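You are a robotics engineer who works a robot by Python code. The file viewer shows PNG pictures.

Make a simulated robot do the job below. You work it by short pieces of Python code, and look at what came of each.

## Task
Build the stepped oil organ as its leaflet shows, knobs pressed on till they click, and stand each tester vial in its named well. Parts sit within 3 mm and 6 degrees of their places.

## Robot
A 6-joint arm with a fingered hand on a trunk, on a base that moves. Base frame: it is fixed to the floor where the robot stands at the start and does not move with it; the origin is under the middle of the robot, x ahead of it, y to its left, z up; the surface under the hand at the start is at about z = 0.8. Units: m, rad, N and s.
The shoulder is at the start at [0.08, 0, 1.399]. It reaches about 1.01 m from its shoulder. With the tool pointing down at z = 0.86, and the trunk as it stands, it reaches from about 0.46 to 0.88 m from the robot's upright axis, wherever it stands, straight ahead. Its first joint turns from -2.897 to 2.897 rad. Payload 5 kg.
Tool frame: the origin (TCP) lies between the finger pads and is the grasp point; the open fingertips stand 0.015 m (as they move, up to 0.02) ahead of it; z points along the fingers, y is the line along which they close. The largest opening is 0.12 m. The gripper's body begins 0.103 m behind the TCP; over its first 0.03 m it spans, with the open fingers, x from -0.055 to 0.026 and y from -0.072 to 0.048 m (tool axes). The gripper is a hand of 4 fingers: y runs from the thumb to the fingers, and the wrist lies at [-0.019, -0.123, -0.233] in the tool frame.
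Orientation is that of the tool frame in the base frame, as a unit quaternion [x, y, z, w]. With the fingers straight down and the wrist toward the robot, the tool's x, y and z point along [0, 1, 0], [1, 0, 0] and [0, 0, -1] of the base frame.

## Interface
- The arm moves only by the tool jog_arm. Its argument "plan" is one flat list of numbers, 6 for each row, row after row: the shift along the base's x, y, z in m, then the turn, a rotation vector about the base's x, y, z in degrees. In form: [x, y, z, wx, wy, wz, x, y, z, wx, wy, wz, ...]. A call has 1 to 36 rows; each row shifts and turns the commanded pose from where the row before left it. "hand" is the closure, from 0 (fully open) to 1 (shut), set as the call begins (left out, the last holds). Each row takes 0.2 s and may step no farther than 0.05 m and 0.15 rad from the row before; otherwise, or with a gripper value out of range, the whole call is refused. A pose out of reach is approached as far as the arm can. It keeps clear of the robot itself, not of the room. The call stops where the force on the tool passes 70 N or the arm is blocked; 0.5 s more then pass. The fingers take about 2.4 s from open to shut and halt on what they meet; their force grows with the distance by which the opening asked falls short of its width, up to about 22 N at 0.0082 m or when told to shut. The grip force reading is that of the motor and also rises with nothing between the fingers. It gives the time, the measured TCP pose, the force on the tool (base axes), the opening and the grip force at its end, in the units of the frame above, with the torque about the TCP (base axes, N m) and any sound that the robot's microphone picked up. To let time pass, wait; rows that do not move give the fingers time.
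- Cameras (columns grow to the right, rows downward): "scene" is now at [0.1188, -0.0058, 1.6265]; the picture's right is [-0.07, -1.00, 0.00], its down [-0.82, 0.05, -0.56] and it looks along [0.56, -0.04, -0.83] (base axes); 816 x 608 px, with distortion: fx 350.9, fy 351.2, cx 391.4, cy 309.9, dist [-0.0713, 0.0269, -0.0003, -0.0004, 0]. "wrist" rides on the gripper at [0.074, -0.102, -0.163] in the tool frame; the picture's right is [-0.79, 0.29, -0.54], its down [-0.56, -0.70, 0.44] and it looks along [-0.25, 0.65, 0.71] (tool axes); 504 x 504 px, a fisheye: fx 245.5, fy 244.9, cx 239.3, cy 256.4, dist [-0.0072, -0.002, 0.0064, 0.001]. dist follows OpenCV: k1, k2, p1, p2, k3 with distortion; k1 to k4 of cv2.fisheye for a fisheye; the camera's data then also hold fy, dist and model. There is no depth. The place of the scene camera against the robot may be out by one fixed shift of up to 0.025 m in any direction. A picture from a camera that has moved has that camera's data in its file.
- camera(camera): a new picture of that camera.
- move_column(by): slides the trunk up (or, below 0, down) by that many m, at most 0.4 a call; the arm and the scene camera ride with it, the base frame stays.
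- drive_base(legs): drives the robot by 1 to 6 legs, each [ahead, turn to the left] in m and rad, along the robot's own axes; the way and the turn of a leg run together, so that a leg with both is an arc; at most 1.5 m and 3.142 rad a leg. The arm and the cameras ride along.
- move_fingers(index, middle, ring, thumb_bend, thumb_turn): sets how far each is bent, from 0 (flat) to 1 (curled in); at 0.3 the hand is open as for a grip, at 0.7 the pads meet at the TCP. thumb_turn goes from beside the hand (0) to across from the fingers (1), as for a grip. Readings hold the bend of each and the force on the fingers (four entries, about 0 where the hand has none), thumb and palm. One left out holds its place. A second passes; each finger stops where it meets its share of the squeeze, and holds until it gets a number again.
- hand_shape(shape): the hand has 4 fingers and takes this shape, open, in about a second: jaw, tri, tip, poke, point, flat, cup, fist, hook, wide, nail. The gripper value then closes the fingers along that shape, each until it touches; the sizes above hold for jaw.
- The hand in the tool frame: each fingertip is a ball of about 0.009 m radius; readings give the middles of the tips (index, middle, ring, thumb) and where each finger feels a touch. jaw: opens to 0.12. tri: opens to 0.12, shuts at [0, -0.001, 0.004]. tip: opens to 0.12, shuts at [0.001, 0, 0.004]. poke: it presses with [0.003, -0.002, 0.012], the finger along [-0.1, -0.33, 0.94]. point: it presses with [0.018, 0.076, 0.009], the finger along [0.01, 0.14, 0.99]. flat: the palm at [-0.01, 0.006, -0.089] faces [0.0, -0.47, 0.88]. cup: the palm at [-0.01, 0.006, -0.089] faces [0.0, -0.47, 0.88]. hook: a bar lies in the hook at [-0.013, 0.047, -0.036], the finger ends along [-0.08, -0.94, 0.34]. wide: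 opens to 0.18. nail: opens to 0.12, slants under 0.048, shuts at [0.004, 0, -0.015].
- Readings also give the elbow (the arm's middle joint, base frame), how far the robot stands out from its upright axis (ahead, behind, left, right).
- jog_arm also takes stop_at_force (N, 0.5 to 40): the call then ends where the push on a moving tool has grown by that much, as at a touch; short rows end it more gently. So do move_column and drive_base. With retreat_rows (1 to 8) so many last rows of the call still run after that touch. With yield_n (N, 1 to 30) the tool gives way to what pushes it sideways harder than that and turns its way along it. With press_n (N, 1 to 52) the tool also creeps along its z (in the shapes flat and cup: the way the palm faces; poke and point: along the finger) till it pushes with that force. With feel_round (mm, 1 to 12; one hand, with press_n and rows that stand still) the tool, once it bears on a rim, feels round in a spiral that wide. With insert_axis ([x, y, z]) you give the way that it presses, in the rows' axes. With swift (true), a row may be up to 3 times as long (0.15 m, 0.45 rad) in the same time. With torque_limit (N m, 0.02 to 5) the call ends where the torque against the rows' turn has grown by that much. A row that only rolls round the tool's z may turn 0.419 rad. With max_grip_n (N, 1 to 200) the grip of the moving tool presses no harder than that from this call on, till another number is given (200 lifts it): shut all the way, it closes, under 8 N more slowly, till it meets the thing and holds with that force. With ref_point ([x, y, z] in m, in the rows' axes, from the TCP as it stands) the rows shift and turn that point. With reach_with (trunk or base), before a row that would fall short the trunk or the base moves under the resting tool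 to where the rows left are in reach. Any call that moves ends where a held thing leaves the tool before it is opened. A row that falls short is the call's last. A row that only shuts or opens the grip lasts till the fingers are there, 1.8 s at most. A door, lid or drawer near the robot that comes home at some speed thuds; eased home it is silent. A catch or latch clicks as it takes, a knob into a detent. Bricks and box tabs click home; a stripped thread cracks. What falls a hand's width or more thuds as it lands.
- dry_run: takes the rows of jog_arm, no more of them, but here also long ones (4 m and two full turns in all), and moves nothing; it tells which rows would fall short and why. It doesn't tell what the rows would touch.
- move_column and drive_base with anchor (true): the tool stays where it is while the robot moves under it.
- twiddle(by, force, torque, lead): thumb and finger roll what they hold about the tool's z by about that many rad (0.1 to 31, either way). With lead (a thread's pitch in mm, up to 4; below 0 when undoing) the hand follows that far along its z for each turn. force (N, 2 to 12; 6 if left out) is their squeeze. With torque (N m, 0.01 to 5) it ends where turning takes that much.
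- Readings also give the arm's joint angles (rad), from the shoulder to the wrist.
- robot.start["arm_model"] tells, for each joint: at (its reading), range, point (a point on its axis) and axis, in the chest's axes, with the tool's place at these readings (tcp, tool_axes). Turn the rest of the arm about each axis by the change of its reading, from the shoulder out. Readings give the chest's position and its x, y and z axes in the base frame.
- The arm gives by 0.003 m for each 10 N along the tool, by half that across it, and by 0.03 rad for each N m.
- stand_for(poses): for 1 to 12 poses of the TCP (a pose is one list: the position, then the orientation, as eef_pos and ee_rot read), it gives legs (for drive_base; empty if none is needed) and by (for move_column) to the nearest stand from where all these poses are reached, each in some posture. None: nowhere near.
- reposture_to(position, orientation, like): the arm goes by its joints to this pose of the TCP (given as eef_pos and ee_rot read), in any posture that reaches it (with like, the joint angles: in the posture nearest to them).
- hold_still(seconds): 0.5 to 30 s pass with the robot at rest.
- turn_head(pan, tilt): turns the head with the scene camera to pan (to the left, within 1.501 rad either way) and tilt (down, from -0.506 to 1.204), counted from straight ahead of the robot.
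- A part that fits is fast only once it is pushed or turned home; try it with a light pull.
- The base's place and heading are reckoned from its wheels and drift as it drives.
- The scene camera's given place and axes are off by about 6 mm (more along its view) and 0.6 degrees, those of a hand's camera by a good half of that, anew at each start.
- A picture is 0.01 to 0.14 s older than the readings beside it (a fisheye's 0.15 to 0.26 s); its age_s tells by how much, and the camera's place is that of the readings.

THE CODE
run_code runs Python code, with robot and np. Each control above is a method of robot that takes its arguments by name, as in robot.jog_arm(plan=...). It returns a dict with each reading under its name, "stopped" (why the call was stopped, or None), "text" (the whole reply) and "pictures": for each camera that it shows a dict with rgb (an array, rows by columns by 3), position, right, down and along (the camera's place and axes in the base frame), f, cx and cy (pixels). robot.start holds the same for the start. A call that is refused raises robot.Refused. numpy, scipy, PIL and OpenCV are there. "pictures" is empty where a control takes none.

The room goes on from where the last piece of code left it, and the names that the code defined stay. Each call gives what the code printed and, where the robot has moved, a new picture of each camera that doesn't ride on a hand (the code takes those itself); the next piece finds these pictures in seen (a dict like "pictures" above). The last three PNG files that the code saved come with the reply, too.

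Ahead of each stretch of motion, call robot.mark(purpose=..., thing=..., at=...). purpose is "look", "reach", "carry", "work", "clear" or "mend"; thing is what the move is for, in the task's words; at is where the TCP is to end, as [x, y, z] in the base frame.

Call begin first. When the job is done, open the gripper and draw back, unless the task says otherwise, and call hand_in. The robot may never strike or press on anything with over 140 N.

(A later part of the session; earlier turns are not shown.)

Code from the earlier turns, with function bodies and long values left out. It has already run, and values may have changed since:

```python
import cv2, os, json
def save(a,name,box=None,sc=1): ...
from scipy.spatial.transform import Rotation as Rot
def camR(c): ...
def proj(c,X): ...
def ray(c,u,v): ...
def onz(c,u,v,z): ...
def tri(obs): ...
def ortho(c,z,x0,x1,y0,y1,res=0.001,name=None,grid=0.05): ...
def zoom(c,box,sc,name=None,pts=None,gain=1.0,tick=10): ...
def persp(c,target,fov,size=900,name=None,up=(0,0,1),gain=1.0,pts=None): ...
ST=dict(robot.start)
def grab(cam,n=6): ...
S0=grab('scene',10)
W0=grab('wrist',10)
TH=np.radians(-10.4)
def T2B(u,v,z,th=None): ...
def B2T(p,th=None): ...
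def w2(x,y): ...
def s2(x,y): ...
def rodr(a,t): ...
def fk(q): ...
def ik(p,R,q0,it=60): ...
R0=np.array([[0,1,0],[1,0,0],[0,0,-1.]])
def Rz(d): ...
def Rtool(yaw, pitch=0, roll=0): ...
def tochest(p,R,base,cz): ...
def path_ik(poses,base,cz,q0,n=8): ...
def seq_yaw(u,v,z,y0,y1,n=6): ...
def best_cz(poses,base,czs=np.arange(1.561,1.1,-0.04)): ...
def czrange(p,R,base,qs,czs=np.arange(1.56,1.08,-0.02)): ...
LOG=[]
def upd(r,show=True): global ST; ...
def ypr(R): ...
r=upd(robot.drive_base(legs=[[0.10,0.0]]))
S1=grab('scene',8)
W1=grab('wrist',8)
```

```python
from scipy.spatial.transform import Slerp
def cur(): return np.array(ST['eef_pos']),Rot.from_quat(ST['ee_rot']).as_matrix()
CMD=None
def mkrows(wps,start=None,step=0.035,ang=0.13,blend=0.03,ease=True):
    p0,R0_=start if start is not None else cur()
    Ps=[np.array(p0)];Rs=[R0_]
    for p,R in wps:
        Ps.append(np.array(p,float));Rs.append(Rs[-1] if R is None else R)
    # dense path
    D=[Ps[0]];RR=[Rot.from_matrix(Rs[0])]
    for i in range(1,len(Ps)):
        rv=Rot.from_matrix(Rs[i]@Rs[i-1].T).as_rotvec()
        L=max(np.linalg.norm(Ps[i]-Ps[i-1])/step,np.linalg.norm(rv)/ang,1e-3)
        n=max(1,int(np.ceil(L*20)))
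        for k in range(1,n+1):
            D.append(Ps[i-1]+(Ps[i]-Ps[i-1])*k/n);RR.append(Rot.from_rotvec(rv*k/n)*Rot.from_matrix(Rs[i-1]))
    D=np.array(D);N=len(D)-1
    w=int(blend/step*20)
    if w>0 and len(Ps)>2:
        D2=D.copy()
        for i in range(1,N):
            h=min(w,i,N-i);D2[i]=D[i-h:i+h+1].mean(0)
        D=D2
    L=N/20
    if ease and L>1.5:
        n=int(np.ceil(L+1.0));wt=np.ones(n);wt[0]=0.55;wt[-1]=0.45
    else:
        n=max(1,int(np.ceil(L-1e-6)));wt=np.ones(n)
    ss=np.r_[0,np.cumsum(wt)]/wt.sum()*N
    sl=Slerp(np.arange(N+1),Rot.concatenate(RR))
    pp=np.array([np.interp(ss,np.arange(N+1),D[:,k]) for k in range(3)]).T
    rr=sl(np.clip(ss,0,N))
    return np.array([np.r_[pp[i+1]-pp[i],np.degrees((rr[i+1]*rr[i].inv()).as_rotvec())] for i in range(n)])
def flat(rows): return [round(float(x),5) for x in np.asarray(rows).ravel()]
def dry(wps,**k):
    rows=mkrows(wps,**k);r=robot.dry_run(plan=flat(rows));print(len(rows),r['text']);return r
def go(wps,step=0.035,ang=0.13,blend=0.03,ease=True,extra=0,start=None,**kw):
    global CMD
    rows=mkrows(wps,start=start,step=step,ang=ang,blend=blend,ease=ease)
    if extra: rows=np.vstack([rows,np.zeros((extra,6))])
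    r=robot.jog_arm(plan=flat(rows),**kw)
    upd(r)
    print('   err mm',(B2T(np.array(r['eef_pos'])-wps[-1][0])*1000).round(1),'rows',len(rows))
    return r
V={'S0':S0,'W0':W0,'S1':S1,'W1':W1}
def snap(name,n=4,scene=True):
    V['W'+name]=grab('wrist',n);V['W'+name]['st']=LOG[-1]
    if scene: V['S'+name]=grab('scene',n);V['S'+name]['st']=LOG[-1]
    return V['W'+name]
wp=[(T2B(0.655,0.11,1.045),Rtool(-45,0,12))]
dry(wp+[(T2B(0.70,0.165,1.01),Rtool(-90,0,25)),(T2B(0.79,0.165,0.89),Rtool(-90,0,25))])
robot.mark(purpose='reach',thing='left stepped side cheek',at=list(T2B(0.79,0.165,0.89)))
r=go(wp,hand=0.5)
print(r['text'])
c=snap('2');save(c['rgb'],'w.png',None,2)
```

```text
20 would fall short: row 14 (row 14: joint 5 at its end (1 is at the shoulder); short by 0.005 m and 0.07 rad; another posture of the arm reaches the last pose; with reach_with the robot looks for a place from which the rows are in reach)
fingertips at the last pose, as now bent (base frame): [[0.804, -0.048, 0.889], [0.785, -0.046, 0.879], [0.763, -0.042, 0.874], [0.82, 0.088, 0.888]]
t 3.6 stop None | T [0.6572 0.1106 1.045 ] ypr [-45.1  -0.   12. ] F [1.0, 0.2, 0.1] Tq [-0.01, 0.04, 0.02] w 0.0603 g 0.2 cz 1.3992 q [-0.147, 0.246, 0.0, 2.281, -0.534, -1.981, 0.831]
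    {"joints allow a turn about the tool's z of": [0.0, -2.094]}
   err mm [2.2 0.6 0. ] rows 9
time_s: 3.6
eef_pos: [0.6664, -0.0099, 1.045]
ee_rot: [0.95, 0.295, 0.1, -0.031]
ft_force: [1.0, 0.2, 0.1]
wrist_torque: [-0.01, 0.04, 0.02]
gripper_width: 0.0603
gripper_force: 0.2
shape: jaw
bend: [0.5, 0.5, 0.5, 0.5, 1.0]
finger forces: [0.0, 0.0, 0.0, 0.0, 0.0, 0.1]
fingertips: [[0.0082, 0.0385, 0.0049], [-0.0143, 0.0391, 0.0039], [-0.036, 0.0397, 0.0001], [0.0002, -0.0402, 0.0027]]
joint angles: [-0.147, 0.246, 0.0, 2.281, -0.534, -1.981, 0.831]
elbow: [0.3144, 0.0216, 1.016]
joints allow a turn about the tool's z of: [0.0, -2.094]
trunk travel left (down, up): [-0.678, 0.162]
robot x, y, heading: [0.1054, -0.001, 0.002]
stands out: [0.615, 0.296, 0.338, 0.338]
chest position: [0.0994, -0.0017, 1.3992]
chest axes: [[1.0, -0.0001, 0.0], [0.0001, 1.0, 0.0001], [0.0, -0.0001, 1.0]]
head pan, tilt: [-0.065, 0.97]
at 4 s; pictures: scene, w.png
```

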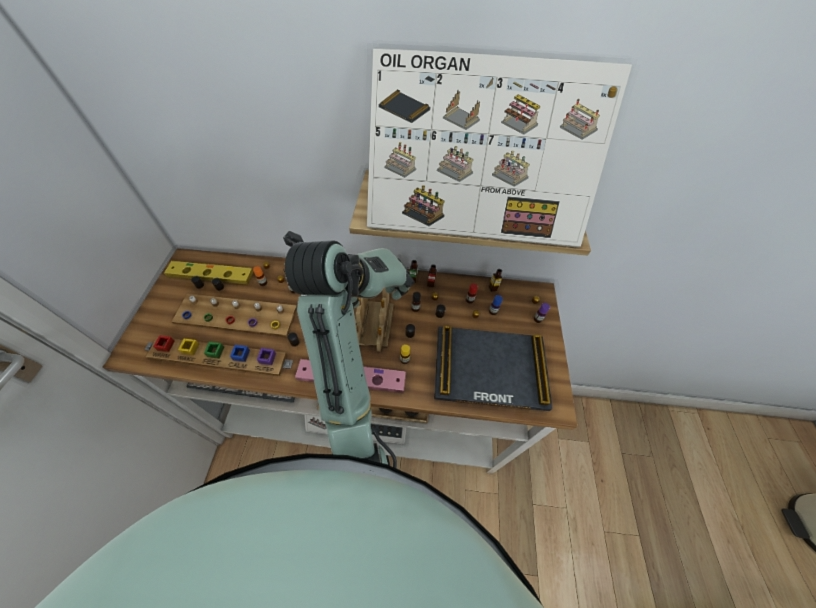

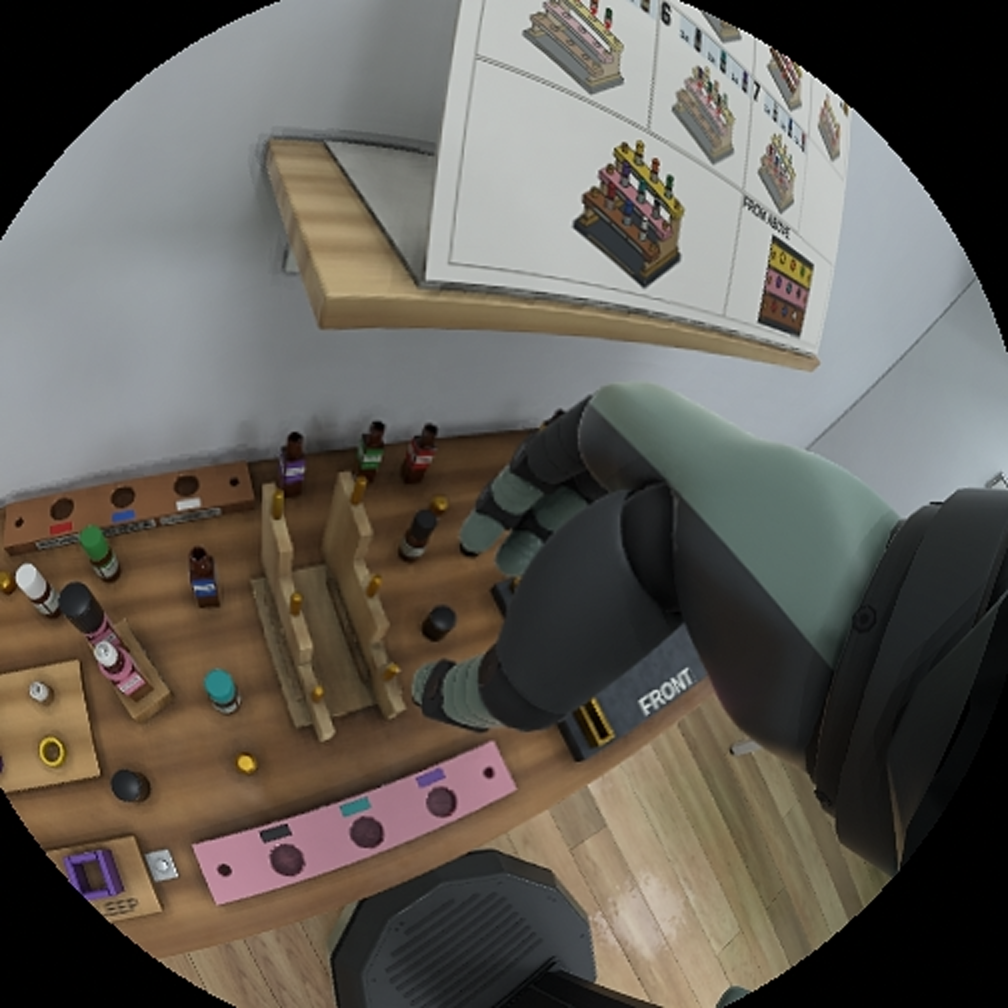

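```python
V['W0']['st']={k:v for k,v in robot.start.items() if k!='pictures'};V['S0']['st']=V['W0']['st'];V['W1']['st']=LOG[0];V['S1']['st']=LOG[0]
for k in ('W0','W1','W2'):
    c=V[k];R=Rot.from_quat(c['rot']).as_matrix();st=c['st']
    t,Rq,_,_=fk(np.array(st['joint angles']));A=np.array(st['chest axes']).T
    print(k,R.T@(c['position']-c['tcp']),(R.T@camR(c).T).T.ravel(),'fk-eef',A@t+st['chest position']-c['tcp'])
print([V[k]['position'] for k in ('S0','S1','S2')],[V[k]['along'] for k in ('S0','S1','S2')])
a=[robot.camera(camera='wrist')['pictures']['wrist'] for i in range(2)];print(a[0]['position'],a[1]['position'])
v=persp(V['W2'],T2B(0.75,0.15,0.85),50,1300,'l3.png',gain=1.2,up=T2B(1,0,0))
ortho(V['W2'],0.815,0.5,1.05,-0.25,0.5,0.0005,'o2.png')
ortho(V['S2'],0.82,0.42,0.95,-0.55,0.05,0.0005,'o1.png')
```

```text
W0 [ 0.075  -0.1009 -0.1625] [-0.7893  0.29   -0.5413 -0.5606 -0.6998  0.4426 -0.2504  0.6528  0.7149] fk-eef [-0.0001 -0.     -0.    ]
W1 [ 0.0744 -0.1032 -0.1613] [-0.7905  0.287  -0.5412 -0.5583 -0.7008  0.444  -0.2518  0.6531  0.7142] fk-eef [-0.0009  0.0007 -0.0007]
W2 [ 0.0732 -0.1024 -0.1634] [-0.7891  0.289  -0.5419 -0.5605 -0.6998  0.4428 -0.2513  0.6534  0.7142] fk-eef [-0.0012 -0.0013  0.0004]
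[array([ 0.1188, -0.0058,  1.6265]), array([ 0.216 , -0.0057,  1.6267]), array([ 0.2188, -0.0059,  1.6265])] [array([ 0.5633, -0.0369, -0.8254]), array([ 0.5648, -0.0369, -0.8244]), array([ 0.5633, -0.0369, -0.8254])]
[0.6393 0.0958 1.22  ] [0.6393 0.0958 1.22  ]
at 4 s; pictures: l3.png, o2.png, o1.png
```

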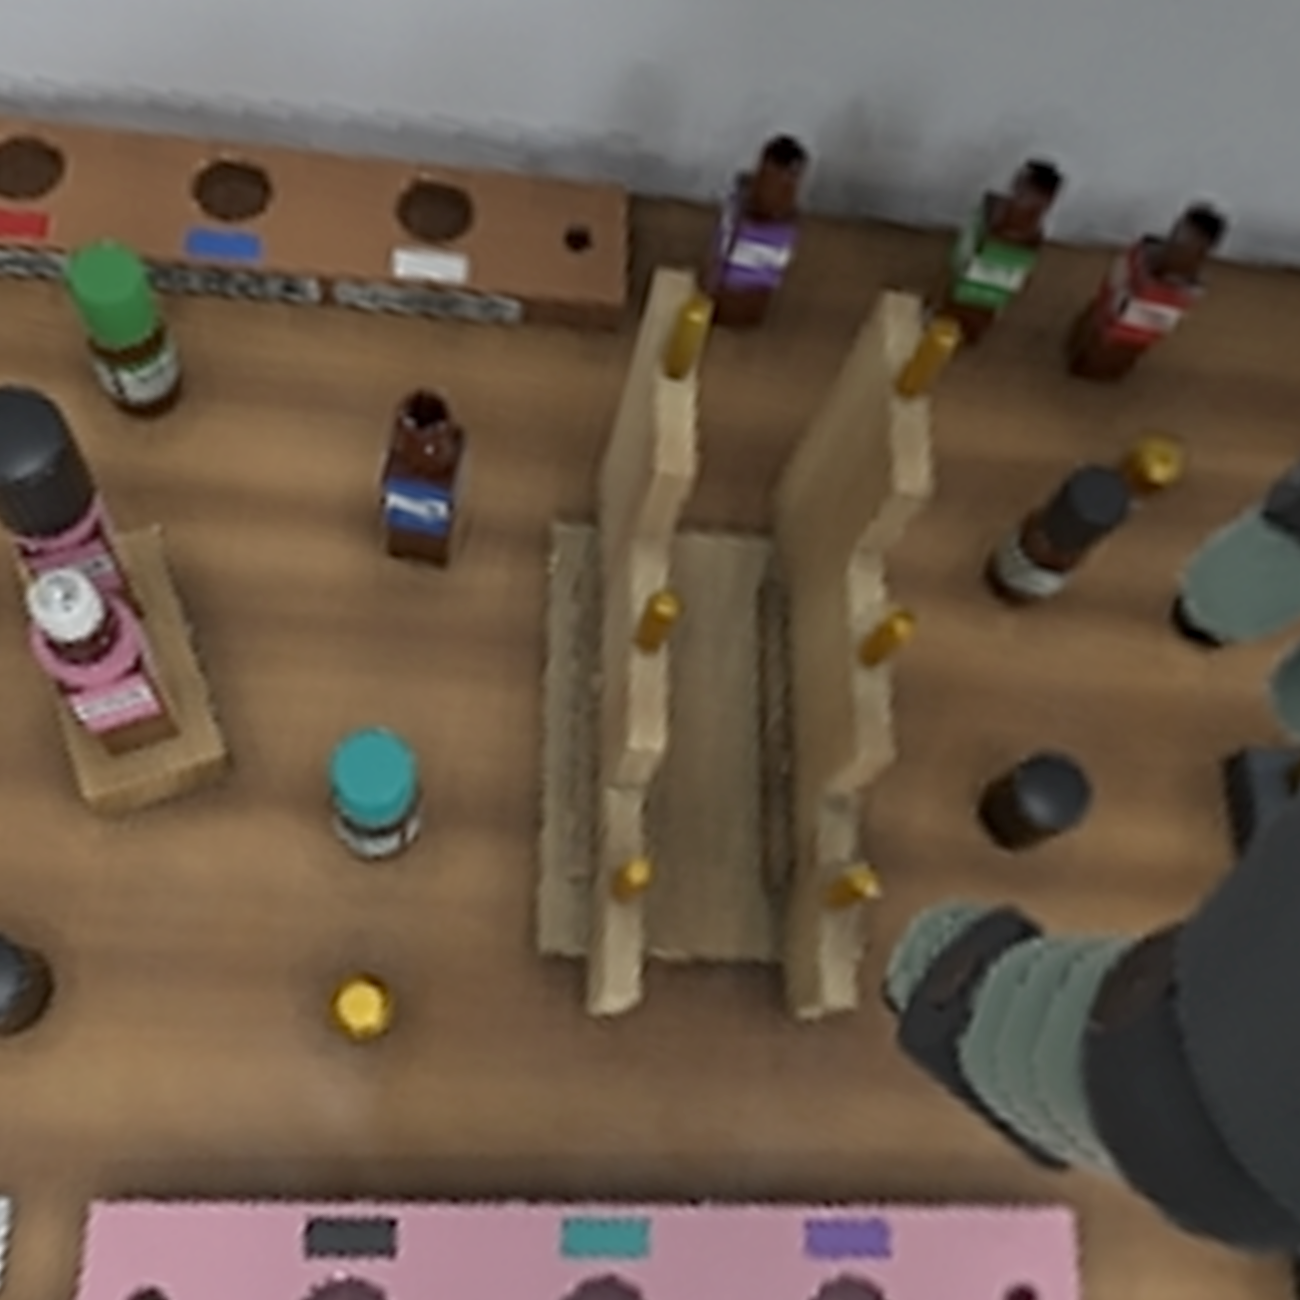

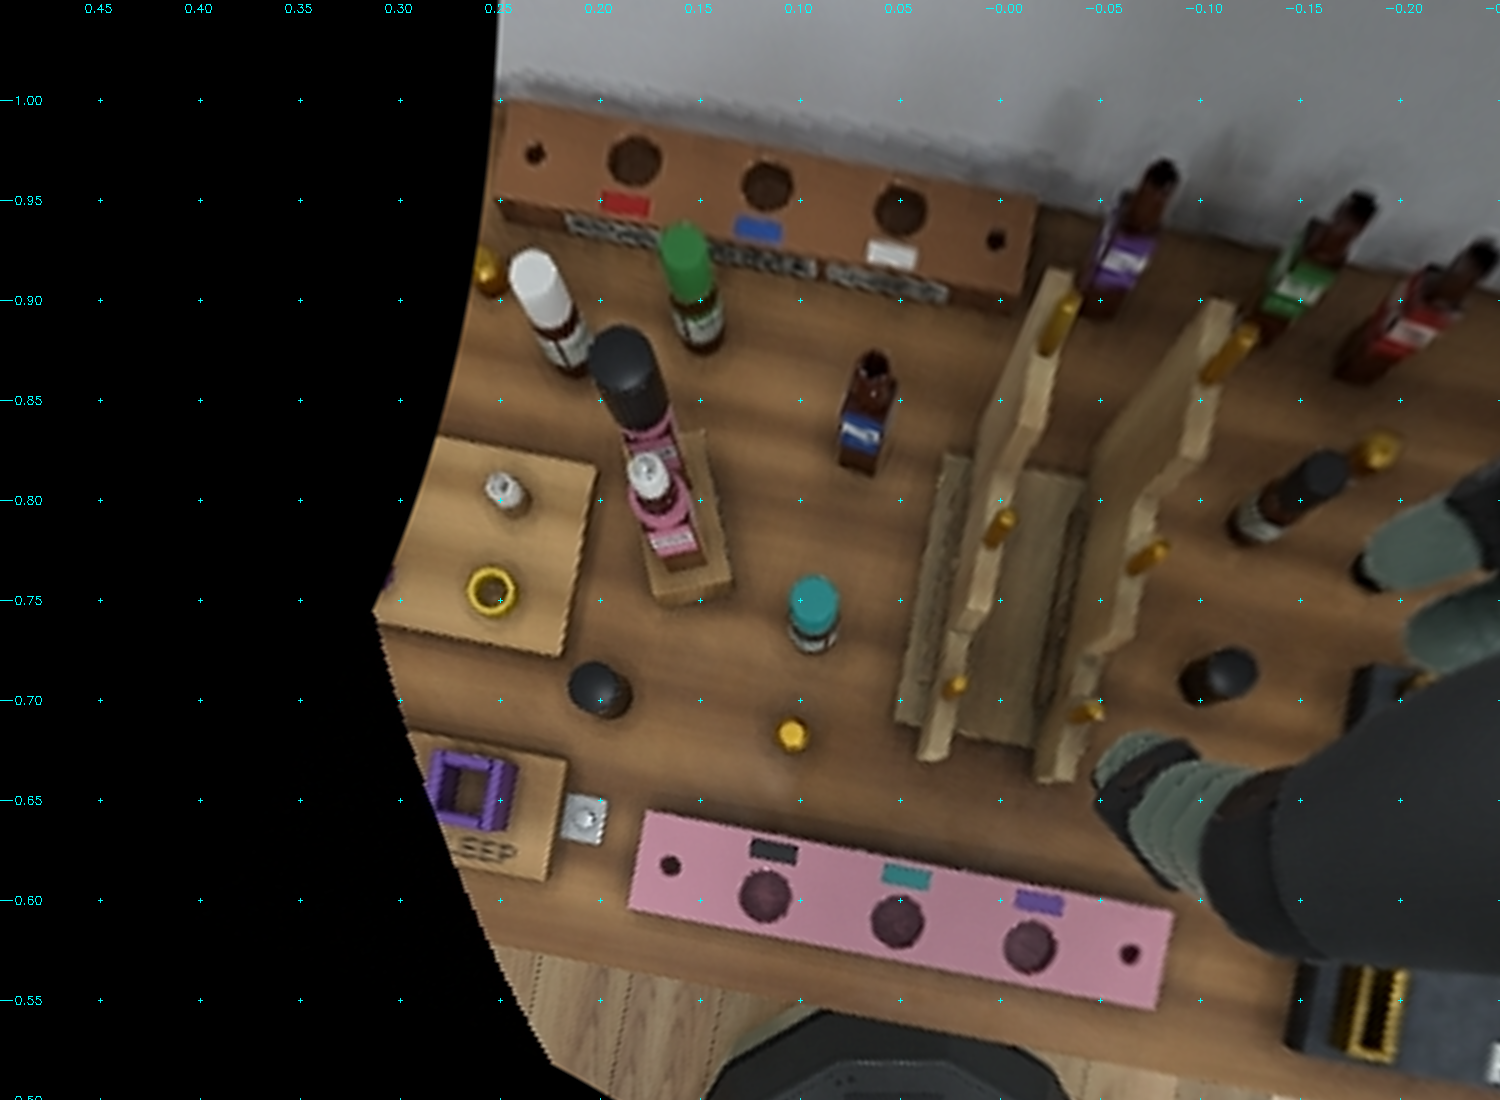

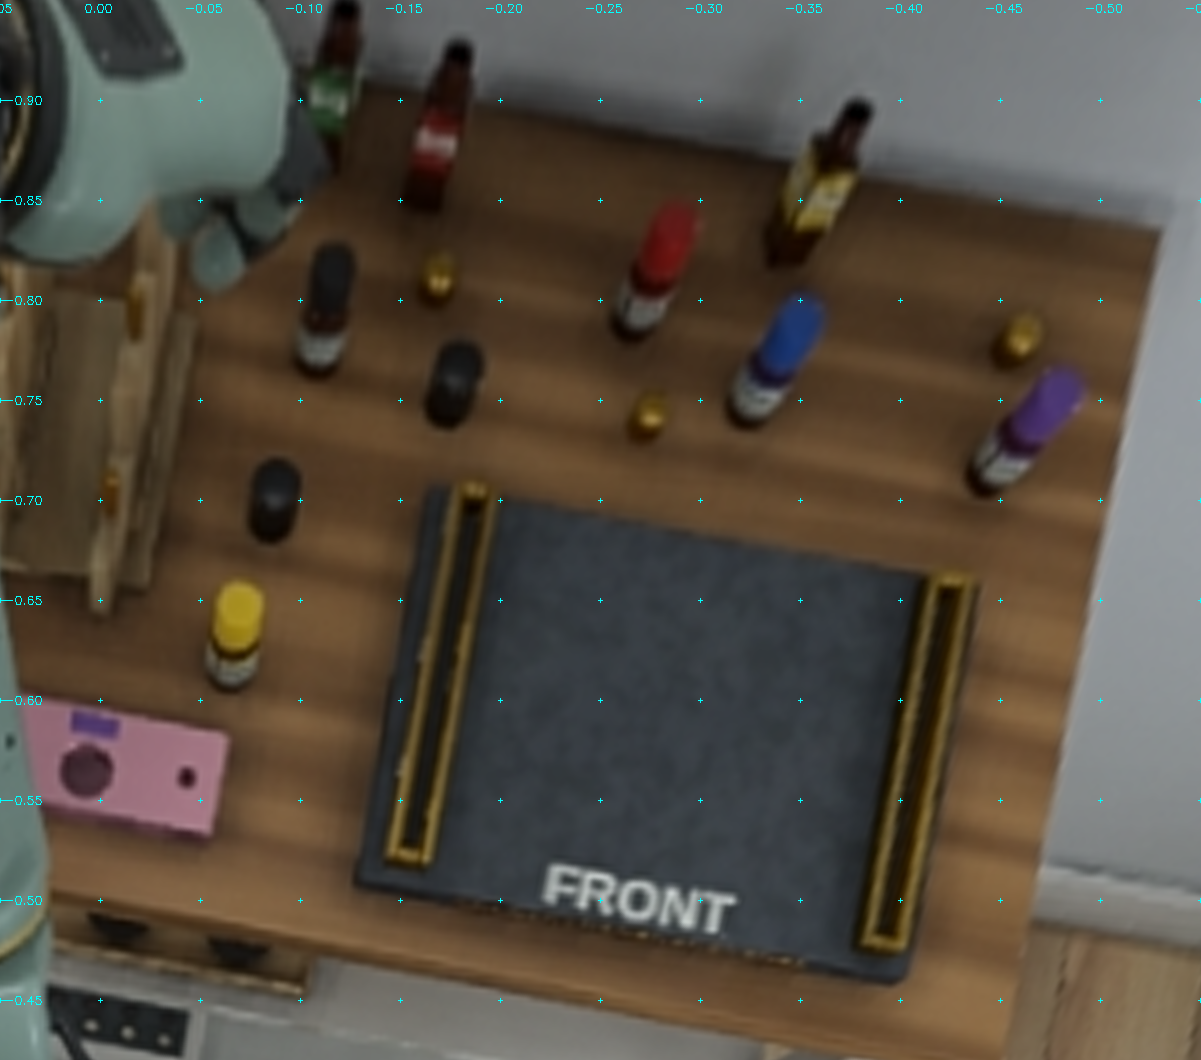

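```python
from scipy.optimize import least_squares
from scipy.sparse import lil_matrix
for k in V: V[k]['stand']=0 if k in('S0','W0') else 1
CAL={'W':np.zeros(6),'S':np.r_[camR(S0)@np.array([0.004,-0.014,0]),0,0,0],'stand':{0:np.zeros(3),1:np.zeros(3)},'view':{}}
def corr(k,cal=None,useview=True):
    cal=cal or CAL;c=V[k];m=cal[k[0]].copy()
    if useview: m=m+cal['view'].get(k,np.zeros(6))
    A=camR(c).T;u_,_,vt=np.linalg.svd(A);A=u_@vt
    pos=c['position']+A@m[:3];A=A@Rot.from_rotvec(m[3:]).as_matrix()
    s=cal['stand'].get(c['stand'],np.zeros(3));Rs=Rz(np.degrees(s[2]))
    pos=Rs@pos+np.array([s[0],s[1],0]);A=Rs@A
    d=dict(c);d.update(position=pos,right=A[:,0],down=A[:,1],along=A[:,2]);return d
def patch(c,X,e1,e2,h,res):
    g=np.arange(-h,h+1)*res
    P_=X+g[:,None,None]*e1+g[None,:,None]*e2
    uv=proj(c,P_).astype(np.float32)
    return cv2.remap(c['rgb'],uv[...,0],uv[...,1],cv2.INTER_CUBIC).astype(np.float32),uv
LM={}  # name-> dict(X,ref,size,e1,e2,obs)
def addlm(name,X,ref,size=0.012,e1=(1,0,0),e2=(0,1,0)):
    X=np.array(X,float);LM[name]=dict(X=X,ref=ref,size=size,e1=np.array(e1,float),e2=np.array(e2,float),obs={ref:proj(corr(ref),X)},auto=True)
def nrm(a):
    a=a-a.mean((0,1));return a
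def match(name,k,search=0.006,thr=0.85,c=None,cref=None):
    L=LM[name];res=L['size']/24;h=24;m=int(search/res)
    cr=cref or corr(L['ref']);c=c or corr(k)
    n=np.cross(L['e1'],L['e2']);r_=ray(cr,*L['obs'][L['ref']]);X=cr['position']+r_*np.dot(L['X']-cr['position'],n)/np.dot(r_,n)
    if np.dot(X-c['position'],c['along'])<0.02: return None
    T,_=patch(cr,X,L['e1'],L['e2'],h,res);I,uv=patch(c,X,L['e1'],L['e2'],h+m,res)
    H,Wd=c['rgb'].shape[:2];u0=uv[h+m,h+m]
    if not(3<u0[0]<Wd-3 and 3<u0[1]<H-3): return None
    # equalise blur
    pr=np.linalg.norm(X-cr['position'])/cr['f'];pc=np.linalg.norm(X-c['position'])/c['f']
    s=0.6*np.sqrt(abs(pc**2-pr**2))/res
    if s>0.3:
        if pc>pr: T=cv2.GaussianBlur(T,(0,0),s)
        else: I=cv2.GaussianBlur(I,(0,0),s)
    M=cv2.matchTemplate(I,T,cv2.TM_CCOEFF_NORMED);_,mx,_,(j,i)=cv2.minMaxLoc(M)
    if mx<thr or i in(0,2*m) or j in(0,2*m): return None
    di=0.5*(M[i-1,j]-M[i+1,j])/(M[i-1,j]-2*M[i,j]+M[i+1,j]);dj=0.5*(M[i,j-1]-M[i,j+1])/(M[i,j-1]-2*M[i,j]+M[i,j+1])
    return proj(c,X+(i+di-m)*res*L['e1']+(j+dj-m)*res*L['e2']),mx
def matchall(views=None,names=None,search=0.006,thr=0.85):
    cs={k:corr(k) for k in V}
    for nme in (names or LM):
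        L=LM[nme]
        if not L['auto']: continue
        for k in (views or V):
            if k==L['ref']: continue
            if 'valid' in L and not L['valid'](k): continue
            m=match(nme,k,search,thr,cs[k],cs[L['ref']])
            if m is None: L['obs'].pop(k,None)
            else: L['obs'][k]=m[0]
REFSTAND=1
def ba(verbose=True,views=None):
    names=[n for n in LM if len(LM[n]['obs'])>=2];vs=[k for k in (views or V) if any(k in LM[n]['obs'] for n in names)]
    sts=sorted({V[k]['stand'] for k in vs}-{REFSTAND})
    x0=np.r_[CAL['W'],CAL['S'],np.ravel([CAL['stand'].get(s,np.zeros(3)) for s in sts]),np.ravel([CAL['view'].get(k,np.zeros(6)) for k in vs]),np.ravel([LM[n]['X'] for n in names])]
    o1=12;o2=o1+3*len(sts);o3=o2+6*len(vs)
    ob={k:([i for i,n in enumerate(names) if k in LM[n]['obs']],np.array([LM[n]['obs'][k] for n in names if k in LM[n]['obs']])) for k in vs}
    sig=np.r_[[0.003]*3,[0.005]*3,[0.015]*3,[0.01]*3,[0.01,0.01,0.02]*len(sts),np.ravel([([0.0003]*3+[0.0007]*3) if k not in('W1','S1') else ([0.002]*3+[0.002]*3) for k in vs])]
    def unpack(x): return {'W':x[:6],'S':x[6:12],'stand':{s:x[o1+3*i:o1+3*i+3] for i,s in enumerate(sts)},'view':{k:x[o2+6*i:o2+6*i+6] for i,k in enumerate(vs)}}
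    def resv(x,k): 
        return (proj(corr(k,unpack(x)),x[o3:].reshape(-1,3)[ob[k][0]])-ob[k][1])
    x=x0.copy();X00=x0[o3:].copy()
    for it in range(8):
        Hh=np.zeros((len(x),len(x)));g=np.zeros(len(x))
        for vi,k in enumerate(vs):
            r0=resv(x,k);e=np.linalg.norm(r0,axis=1);w=1/0.2/np.sqrt(1+(e/0.4)**2)
            idx=list(range(0,6) if k[0]=='W' else range(6,12))+list(range(o2+6*vi,o2+6*vi+6))
            if V[k]['stand'] in sts: idx+=list(range(o1+3*sts.index(V[k]['stand']),o1+3*sts.index(V[k]['stand'])+3))
            n=len(r0);J=np.zeros((n,2,len(idx)+3*n))
            for a,i in enumerate(idx):
                xx=x.copy();xx[i]+=1e-6;J[:,:,a]=(resv(xx,k)-r0)/1e-6
            for d in range(3):
                xx=x.copy();xx[o3+d::3]+=1e-6;dd=(resv(xx,k)-r0)/1e-6
                for j in range(n): J[j,:,len(idx)+3*j+d]=dd[j]
            idx=idx+[o3+3*j+d for j in ob[k][0] for d in range(3)]
            J=(J*w[:,None,None]).reshape(2*n,-1);rr=(r0*w[:,None]).ravel()
            Hh[np.ix_(idx,idx)]+=J.T@J;g[idx]+=J.T@rr
        pw=np.r_[1/sig**2,np.full(len(x)-o3,1/0.03**2)]
        Hh+=np.diag(pw);g+=pw*np.r_[x[:o3],x[o3:]-X00]
        dx=-np.linalg.solve(Hh,g);x+=dx
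        if np.abs(dx).max()<2e-5: break
    sd=np.sqrt(np.diag(np.linalg.inv(Hh)))
    cal=unpack(x);CAL['W']=cal['W'];CAL['S']=cal['S'];CAL['stand'].update(cal['stand']);CAL['view'].update(cal['view'])
    for i,n in enumerate(names): LM[n]['X']=x[o3+3*i:o3+3*i+3].copy();LM[n]['sd']=sd[o3+3*i:o3+3*i+3]
    if verbose:
        print('W',CAL['W']*1000,'sd',(sd[:6]*1000).round(1));print('S',CAL['S']*1000,'sd',(sd[6:12]*1000).round(1));print({s:(v*1000).round(1) for s,v in CAL['stand'].items()})
        print({k:(len(ob[k][0]),round(float(np.median(np.linalg.norm(resv(x,k),axis=1))),2)) for k in vs})
def showlm(names=None):
    cs={k:corr(k) for k in V}
    for n in (names or LM):
        L=LM[n];e={k:np.linalg.norm(proj(cs[k],L['X'])-o) for k,o in L['obs'].items()}
        print(n,B2T(L['X']),(L.get('sd',np.zeros(3))*1000).round(1),len(e),'max %.2f'%max(e.values()),max(e,key=e.get))
for n,(x,y,sz) in dict(pk_h1=(0.6175,0.165,.011),pk_h2=(0.573,-0.0645,.011),pk_l1=(0.624,0.113,.014),pk_l2=(0.6115,0.047,.014),pk_l3=(0.599,-0.0195,.014),pk_w1=(0.602,0.1175,.017),pk_w2=(0.589,0.0515,.017),pk_w3=(0.5765,-0.0145,.017),
  br_h1=(0.9735,0.2325,.011),br_h2=(0.93,0.002,.011),br_w1=(0.9695,0.1825,.016),br_w2=(0.957,0.116,.016),br_w3=(0.9445,0.05,.016),br_l1=(0.948,0.187,.014),br_l2=(0.935,0.121,.014),br_l3=(0.9225,0.054,.014),
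  ringY=(0.754,0.2545,.016),brd1=(0.7225,0.22,.012),brd2=(0.817,0.2025,.012),screw=(0.641,0.208,.014),sleep=(0.625,0.258,.014),nb1=(0.61,0.228,.01)).items(): addlm(n,[x,y,0.815],'W2',sz)
ortho(corr('W1'),0.815,0.42,1.08,-0.55,0.7,0.0008,'o1.png')
matchall(search=0.01,thr=0.8);ba();matchall(search=0.005);ba();showlm()
```

```text
W [ 2.0479  4.2502 -1.2175 -6.2167  1.1183 -0.5347] sd [2.  1.9 2.7 3.  4.  4.2]
S [15.4935  0.0106 14.777   2.5592  2.8717 -0.0846] sd [7.5 7.7 8.8 8.4 8.2 6.5]
{0: array([ 0.2,  2.5, -5.3]), 1: array([0., 0., 0.])}
{'S0': (4, 0.12), 'W0': (12, 0.07), 'S1': (3, 0.14), 'W1': (12, 0.05), 'W2': (13, 0.04), 'S2': (3, 0.1)}
W [ 2.2383  4.4856 -1.6732 -7.5707 -0.1104 -0.0778] sd [1.8 1.7 2.6 2.6 2.8 3.9]
S [19.7522 -0.0765 16.9516 -0.0235 -1.3496  3.2049] sd [3.9 3.4 7.  3.1 4.2 4.5]
{0: array([-1. ,  1.8, -3.9]), 1: array([0., 0., 0.])}
{'S0': (11, 0.14), 'W0': (19, 0.1), 'S1': (17, 0.07), 'W1': (18, 0.1), 'W2': (20, 0.07), 'S2': (8, 0.08)}
pk_h1 [0.5699 0.275  0.8154] [1.6 2.3 4.9] 6 max 0.14 S0
pk_h2 [0.5668 0.0415 0.8145] [1.6 1.5 4.9] 4 max 0.28 W1
pk_l1 [0.5856 0.2249 0.8159] [1.5 1.9 4.8] 5 max 0.07 W0
pk_l2 [0.5851 0.1578 0.8149] [1.4 1.4 4.9] 5 max 0.11 W0
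pk_l3 [0.5846 0.0904 0.8152] [1.5 1.3 4.9] 6 max 0.21 S0
pk_w1 [0.5632 0.2255 0.8153] [1.6 1.9 4.9] 5 max 0.12 S0
pk_w2 [0.5621 0.1584 0.815 ] [1.6 1.5 4.9] 5 max 0.08 S0
pk_w3 [0.5616 0.0913 0.8148] [1.6 1.4 4.9] 5 max 0.16 S0
br_h1 [0.9056 0.4037 0.8168] [4.4 3.2 5.4] 4 max 0.22 W1
br_h2 [0.9144 0.1698 0.815 ] [0. 0. 0.] 1 max 3.92 W2
br_w1 [0.9097 0.3535 0.8178] [4.2 2.7 5.4] 4 max 0.10 S1
br_w2 [0.9098 0.2869 0.8166] [4.  2.1 5.3] 4 max 0.07 W1
br_w3 [0.9091 0.2204 0.8166] [3.7 1.6 5.2] 3 max 0.18 W1
br_l1 [0.8864 0.3534 0.82  ] [6.3 3.1 8.2] 2 max 0.10 S1
br_l2 [0.8876 0.2879 0.8166] [3.7 2.1 5.2] 4 max 0.21 W0
br_l3 [0.8873 0.2204 0.8161] [3.4 1.6 5.1] 4 max 0.13 W2
ringY [0.6883 0.3878 0.8143] [2.1 3.1 4.9] 5 max 0.10 W1
brd1 [0.6648 0.3513 0.8049] [1.8 2.8 5. ] 6 max 0.28 S0
brd2 [0.762  0.3497 0.8074] [2.5 2.7 5.1] 4 max 0.18 S0
screw [0.5847 0.3251 0.8016] [1.7 2.7 5. ] 6 max 0.17 S0
sleep [0.5614 0.3673 0.8143] [2.  4.  6.2] 1 max 0.74 W2
nb1 [0.5505 0.3374 0.809 ] [1.8 2.9 4.9] 6 max 0.21 W1
at 4 s; pictures: o1.png
```

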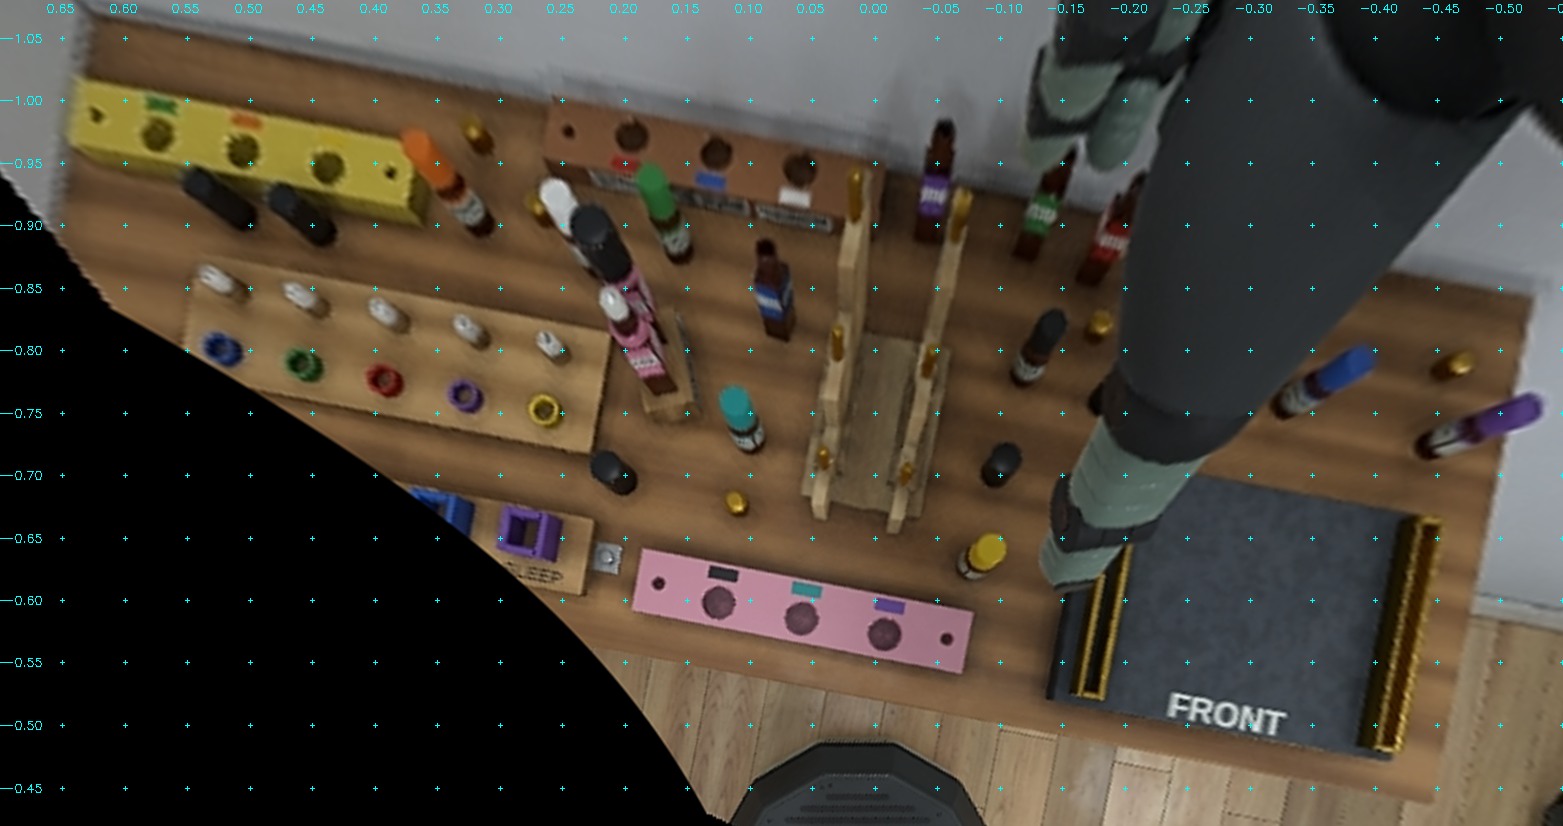

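```python
for n,(x,y,z,sz) in dict(fr_F=(0.512,-0.243,.815,.014),fr_O=(0.506,-0.282,.815,.016),fr_T=(0.499,-0.318,.815,.014),ringP=(0.764,0.328,.815,.016),ringR=(0.776,0.393,.815,.016),ringG=(0.788,0.457,.815,.016),ringB=(0.801,0.523,.815,.016),
   ye_h1=(0.988,0.622,.815,.012),ye_h2=(0.9425,0.388,.815,.012),ye_w1=(0.974,0.574,.815,.017),ye_w2=(0.961,0.506,.815,.017),ye_w3=(0.947,0.438,.815,.017),ye_l1=(0.996,0.571,.815,.014),ye_l2=(0.983,0.503,.815,.014)).items(): addlm(n,[x,y,z],'W1',sz)
LM.pop('br_h2');LM.pop('sleep')
# leaflet plane
cS=corr('S1')
a,_=tri([(corr('S0'),370,190.8),(corr('W0'),295,129.1)]);print(B2T(a))
b,e=tri([(corr('S0'),372.5,147.8),(corr('W0'),340.5,92.3)]);print(B2T(b),e)
e1=(b-a);e1-=np.dot(e1,T2B(0,1,0))*T2B(0,1,0);e1/=np.linalg.norm(e1);e2=T2B(0,1,0);n=np.cross(e1,e2);print(B2T(e1))
def onplane(c,u,v,X,n):
    r_=ray(c,u,v);return c['position']+r_*np.dot(X-c['position'],n)/np.dot(r_,n)
for i,(u,v) in enumerate([(423,205),(400,160),(455,163),(511,167),(531,217),(403,104),(460,110),(520,114),(578,118),(378,137),(433,136),(497,193),(372,225)]):
    addlm('lf%d'%i,onplane(cS,u,v,a,n),'S1',0.035 if i<9 else 0.018,e1,e2)
matchall(search=0.012,thr=0.8);ba();matchall(search=0.005);ba();showlm()
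BASE=[0.1,0,0]
for nm,p,R in [('pre',T2B(0.70,0.165,1.01),Rtool(-90,0,25)),('grasp',T2B(0.79,0.165,0.89),Rtool(-90,0,25)),('grasp2',T2B(0.79,0.105,0.89),Rtool(-90,0,25)),('lift',T2B(0.66,0.165,1.0),Rtool(-90,0,25)),('ovR',T2B(0.68,-0.32,0.98),Rtool(-90,0,25)),('plR',T2B(0.68,-0.32,0.90),Rtool(-90,0,25)),('ovL',T2B(0.68,-0.08,1.0),Rtool(-90,0,25))]:
    print(nm,czrange(p,R,BASE,[0,0.6,0,1.8,-0.7,-1.6,1.3]))
```

```text
[0.749  0.1153 1.1429]
[0.7858 0.1107 1.22  ] [array([0.25, 0.06]), array([-0.22, -0.32])]
[0.4311 0.     0.9023]
W [ 2.1861  3.1969 -1.4553 -9.8772 -0.2685 -1.0219] sd [1.3 1.3 2.4 2.  2.  3.6]
S [18.7826 -5.1395 17.8838 -4.6115 -0.6457  1.9077] sd [2.  1.8 5.3 1.5 2.3 3.9]
{0: array([-0.3,  1. , -2.4]), 1: array([0., 0., 0.])}
{'S0': (45, 0.07), 'W0': (43, 0.09), 'S1': (44, 0.06), 'W1': (37, 0.09), 'W2': (27, 0.07), 'S2': (33, 0.06)}
W [ 2.2116  3.1518 -1.0403 -9.8294 -0.4017 -1.4824] sd [1.3 1.3 2.4 2.  2.  3.6]
S [18.8565 -5.6311 19.6479 -4.9344 -0.8587  1.5025] sd [2.  1.8 5.3 1.4 2.3 3.9]
{0: array([ 0. ,  0.9, -2.3]), 1: array([0., 0., 0.])}
{'S0': (43, 0.06), 'W0': (43, 0.09), 'S1': (43, 0.05), 'W1': (36, 0.08), 'W2': (27, 0.07), 'S2': (33, 0.05)}
pk_h1 [0.5704 0.2744 0.8177] [1.5 1.8 3.7] 6 max 0.12 S0
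pk_h2 [0.5676 0.042  0.8169] [1.4 1.2 3.7] 4 max 0.24 S2
pk_l1 [0.5861 0.2245 0.8182] [1.3 1.5 3.7] 5 max 0.07 W2
pk_l2 [0.5856 0.1578 0.8174] [1.3 1.2 3.7] 5 max 0.10 W2
pk_l3 [0.5853 0.0908 0.8177] [1.2 1.1 3.7] 6 max 0.15 S0
pk_w1 [0.5638 0.225  0.8177] [1.4 1.6 3.7] 5 max 0.12 S0
pk_w2 [0.5628 0.1583 0.8176] [1.3 1.3 3.7] 5 max 0.05 W0
pk_w3 [0.5623 0.0916 0.8175] [1.3 1.1 3.7] 5 max 0.11 W1
br_h1 [0.9051 0.4032 0.817 ] [3.4 2.5 4.1] 5 max 0.21 W1
br_w1 [0.9088 0.353  0.8185] [3.3 2.1 4.1] 5 max 0.09 W0
br_w2 [0.9085 0.2865 0.8179] [3.  1.7 4.1] 5 max 0.15 S1
br_w3 [0.9077 0.2203 0.8183] [2.8 1.3 4. ] 5 max 0.25 W1
br_l1 [0.8873 0.3539 0.8184] [4.2 2.3 5.4] 3 max 0.22 S0
br_l2 [0.8866 0.2876 0.8177] [2.9 1.7 4.1] 5 max 0.22 W0
br_l3 [0.886  0.2203 0.8178] [2.6 1.3 4. ] 5 max 0.17 W2
ringY [0.6882 0.387  0.8155] [1.8 2.4 3.8] 5 max 0.09 W0
brd1 [0.6648 0.3506 0.8062] [1.6 2.2 3.8] 6 max 0.24 W1
brd2 [0.7618 0.3494 0.8081] [2.  2.1 3.9] 4 max 0.15 W0
screw [0.5851 0.3243 0.8036] [1.6 2.1 3.8] 6 max 0.16 W2
nb1 [0.551  0.3365 0.811 ] [1.7 2.3 3.7] 6 max 0.24 W2
fr_F [ 0.5487 -0.1447  0.82  ] [1.8 2.1 3.7] 6 max 0.10 W1
fr_O [ 0.5498 -0.184   0.8199] [1.9 2.4 3.7] 6 max 0.10 W2
fr_T [ 0.5496 -0.2206  0.82  ] [2.  2.6 3.8] 6 max 0.12 W1
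ringP [0.6932 0.4622 0.8129] [2.2 3.  3.9] 5 max 0.18 W0
ringR [0.693  0.5279 0.8132] [2.4 3.5 3.9] 5 max 0.18 S0
ringG [0.6937 0.5937 0.8127] [2.7 4.  3.9] 5 max 0.21 W1
ringB [0.6934 0.659  0.815 ] [0. 0. 0.] 1 max 0.37 W1
ye_h1 [0.8701 0.8132 0.799 ] [6.7 8.5 6. ] 2 max 0.14 W0
ye_h2 [0.8542 0.5478 0.8176] [3.5 3.6 4.1] 5 max 0.47 W0
ye_w1 [0.8519 0.7365 0.8159] [3.9 4.9 4. ] 5 max 0.22 S0
ye_w2 [0.8516 0.6677 0.8158] [3.7 4.4 4. ] 5 max 0.05 W1
ye_w3 [0.8502 0.5983 0.8165] [3.5 3.9 4. ] 5 max 0.13 S1
ye_l1 [0.873  0.7353 0.8171] [4.  4.9 4. ] 5 max 0.08 S1
ye_l2 [0.8731 0.6677 0.8165] [3.8 4.4 4. ] 5 max 0.08 S2
lf0 [0.7699 0.0187 1.179 ] [1.2 1.2 2.4] 5 max 0.09 W0
lf1 [0.8084 0.0674 1.2453] [1.4 1.2 2.5] 5 max 0.04 S1
lf2 [ 0.8084 -0.0318  1.247 ] [1.5 1.6 2.5] 5 max 0.07 W0
lf3 [ 0.808  -0.1314  1.248 ] [1.6 2.3 2.6] 4 max 0.09 W0
lf4 [ 0.7659 -0.1847  1.1751] [1.6 2.5 2.5] 4 max 0.06 S2
lf5 [0.8536 0.0681 1.3239] [1.8 1.4 2.7] 4 max 0.04 S2
lf6 [ 0.8502 -0.0297  1.3212] [1.7 1.8 2.7] 4 max 0.04 W0
lf7 [ 0.8507 -0.1309  1.3214] [1.8 2.4 2.8] 4 max 0.02 S2
lf8 [ 0.8498 -0.2275  1.3226] [5.  4.1 3.6] 3 max 0.03 S2
lf9 [0.8273 0.1093 1.276 ] [1.6 1.2 2.6] 5 max 0.15 S0
lf10 [0.8293 0.0118 1.2832] [1.5 1.5 2.6] 5 max 0.11 S0
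lf11 [ 0.785  -0.1145  1.2076] [1.5 2.  2.5] 5 max 0.04 S1
lf12 [0.7473 0.1146 1.1394] [1.1 0.9 2.4] 6 max 0.18 S0
pre ('1.44..1.56', array([ 1.67, -0.81, -1.88,  1.99]))
grasp ('1.24..1.56', array([ 1.33, -0.77, -1.71,  2.05]))
grasp2 ('1.22..1.56', array([ 1.48, -0.76, -1.71,  1.91]))
lift ('1.46..1.56', array([ 1.76, -0.82, -1.92,  2.02]))
ovR ('1.20..1.56', array([ 1.93, -0.35, -1.55,  1.06]))
plR ('1.12..1.56', array([ 1.87, -0.36, -1.45,  1.1 ]))
ovL ('1.32..1.56', array([ 2.06, -0.67, -1.72,  1.48]))
at 4 s; pictures: none, as the robot has not moved
```

```python
# TCP from the (clean) camera pose
Ms=[];Os=[]
for k in ('W0','W1','W2'):
    c=V[k];R=Rot.from_quat(c['rot']).as_matrix();Ms.append(R.T@camR(c).T);Os.append(R.T@(c['position']-c['tcp']))
RCT=Rot.from_matrix(np.array(Ms)).mean().as_matrix();OCT=np.mean(Os,0);print(RCT.T,OCT)
def tool_from(c):
    R=Rot.from_matrix(camR(c).T@RCT.T).as_matrix();return np.array(c['position'])-R@OCT,R
def cur():
    return tool_from(robot.camera(camera='wrist')['pictures']['wrist'])
def go(wps,step=0.035,ang=0.13,blend=0.03,ease=True,extra=0,start=None,**kw):
    rows=mkrows(wps,start=start,step=step,ang=ang,blend=blend,ease=ease)
    if extra: rows=np.vstack([rows,np.zeros((extra,6))])
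    r=robot.jog_arm(plan=flat(rows),**kw)
    upd(r);p,R=cur();LOG[-1]['camtool']=(p,R)
    print('   now',B2T(p),ypr(R).round(2),'err mm',(B2T(p-wps[-1][0])*1000).round(1),'rows',len(rows))
    return r
STAND=1
def snap(name,n=4,scene=True):
    for a,b in (('W','wrist'),('S','scene'))[:2 if scene else 1]:
        V[a+name]=grab(b,n);V[a+name]['st']=LOG[-1];V[a+name]['stand']=STAND
    return V['W'+name]
print(B2T(cur()[0]))
r=upd(robot.move_column(by=0.085,anchor=True))
wp=[(T2B(0.70,0.165,1.0),Rtool(-90,0,25))]
d=dry(wp)
if 'short' not in d['text'].split('\n')[0] or True:
    r=go(wp,hand=0.66)
c=snap('3');save(c['rgb'],'w.png',None,2)
print(ST['fingertips'])
```

```text
[[-0.7896  0.2886 -0.5414]
 [-0.5598 -0.7001  0.4432]
 [-0.2512  0.6531  0.7144]] [ 0.0742 -0.1022 -0.1624]
[0.6562 0.1098 1.0458]
t 5.4 stop None | T [0.6564 0.1101 1.0445] ypr [-45.    0.1  12.1] F [-0.2, -0.2, -0.5] Tq [0.01, -0.01, -0.01] w 0.0603 g 0.1 cz 1.4838 q [-0.147, 0.096, 0.0, 2.164, -0.492, -1.749, 0.965]
8 every row is in reach
fingertips at the last pose, as now bent (base frame): [[0.721, -0.004, 0.999], [0.701, 0.0, 0.99], [0.68, 0.003, 0.985], [0.727, 0.075, 0.997]]
t 7.5 stop None | T [0.7008 0.1661 1.0014] ypr [-90.2   0.3  25.3] F [0.8, -0.8, -0.5] Tq [0.0, 0.01, -0.03] w 0.0416 g 0.1 cz 1.4838 q [-0.38, 0.288, 0.0, 1.688, -0.813, -1.894, 1.981]
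    {"joints allow a turn about the tool's z of": [0.175, -3.84]}
   now [0.7008 0.1655 1.0004] [-90.24   0.26  25.26] err mm [0.8 0.5 0.4] rows 8
[[0.0081, 0.0289, 0.0048], [-0.0139, 0.0304, 0.004], [-0.0355, 0.0301, 0.0], [0.0001, -0.0304, 0.0031]]
at 7 s; pictures: scene, w.png
```

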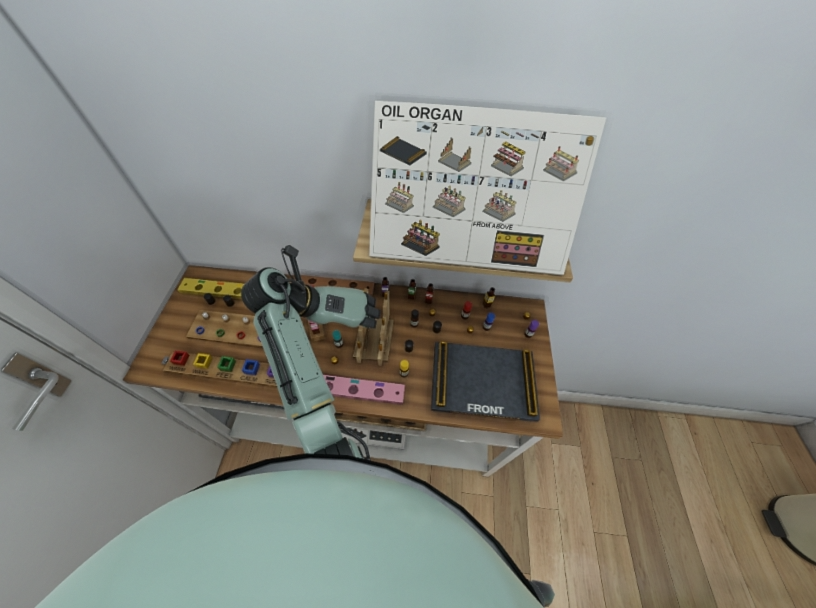

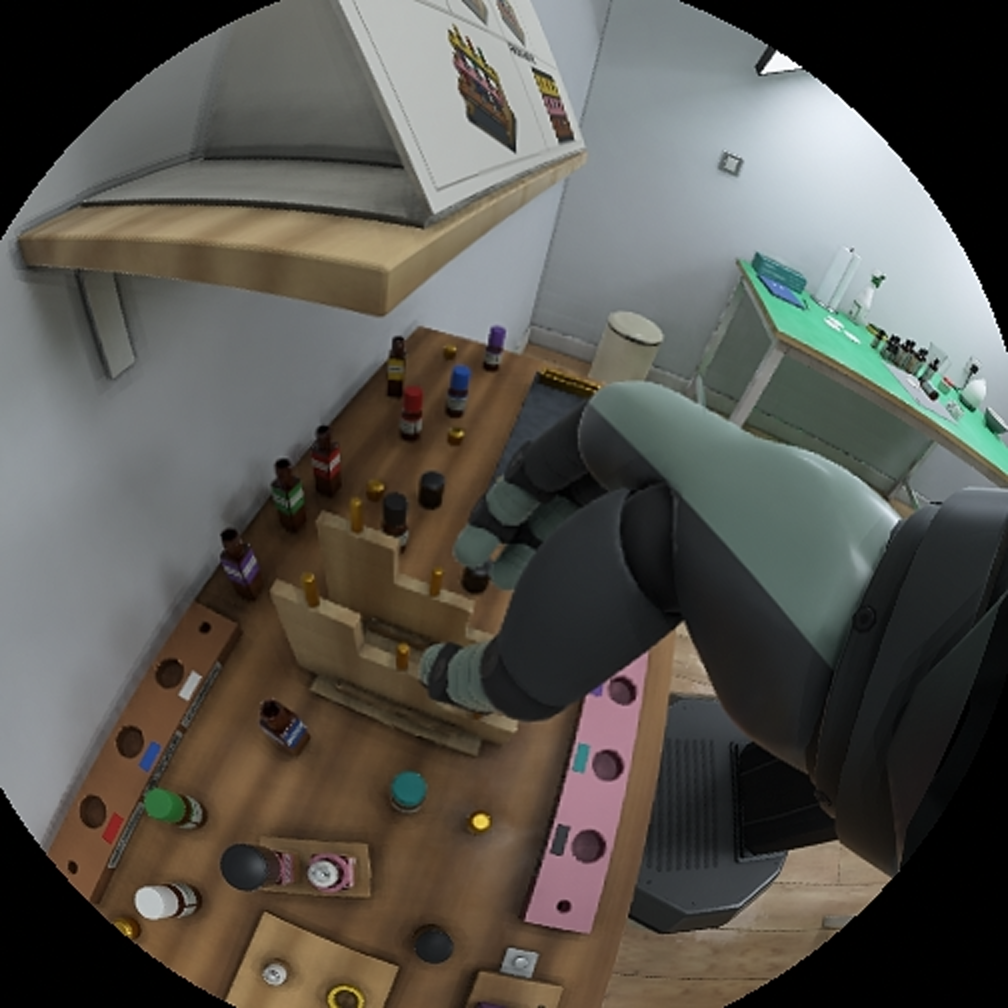

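```python
matchall(['W3','S3'],search=0.01,thr=0.8);ba(False);matchall(search=0.004);ba();showlm(['pk_h1','pk_h2','pk_w2','br_h1','br_w2','screw','fr_O','ye_h2','lf12'])
zoom(V['W3'],(125,240,270,385),9,'z1.png',gain=1.2)
zoom(V['W2'],(115,228,210,378),9,'z2.png',gain=1.2)
zoom(V['W1'],(105,210,230,340),9,'z3.png',gain=1.2)
```

```text
W [ 1.2514  3.4438 -0.7633 -4.7246 -2.6654 -3.7204] sd [1.  1.1 2.1 1.6 1.7 3.2]
S [21.4337 -2.8141 13.0779 -1.6455 -3.4227 -0.8849] sd [1.8 1.4 3.6 1.2 1.9 3.4]
{0: array([-1.2,  0.3, -3.6]), 1: array([0., 0., 0.])}
{'S0': (43, 0.07), 'W0': (43, 0.09), 'S1': (43, 0.06), 'W1': (36, 0.09), 'W2': (28, 0.08), 'S2': (33, 0.05), 'W3': (17, 0.18), 'S3': (32, 0.05)}
pk_h1 [0.5716 0.277  0.8111] [1.2 1.2 2.5] 7 max 0.13 S0
pk_h2 [0.5696 0.041  0.8098] [0.9 1.  2.6] 5 max 0.27 S2
pk_w2 [0.5643 0.1591 0.8109] [1.  1.  2.5] 7 max 0.06 W3
br_h1 [0.9116 0.4091 0.8111] [2.2 1.6 3. ] 6 max 0.38 W3
br_w2 [0.9157 0.2906 0.8118] [1.7 1.2 2.9] 7 max 0.26 W3
screw [0.5864 0.3278 0.797 ] [1.3 1.3 2.6] 7 max 0.38 W3
fr_O [ 0.5524 -0.1884  0.8128] [1.3 1.6 2.6] 7 max 0.15 W2
ye_h2 [0.8589 0.5555 0.8123] [2.8 2.4 3.2] 5 max 0.48 W0
lf12 [0.7504 0.1149 1.1382] [0.6 0.7 2.2] 8 max 1.13 W3
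at 7 s; pictures: z1.png, z2.png, z3.png
```

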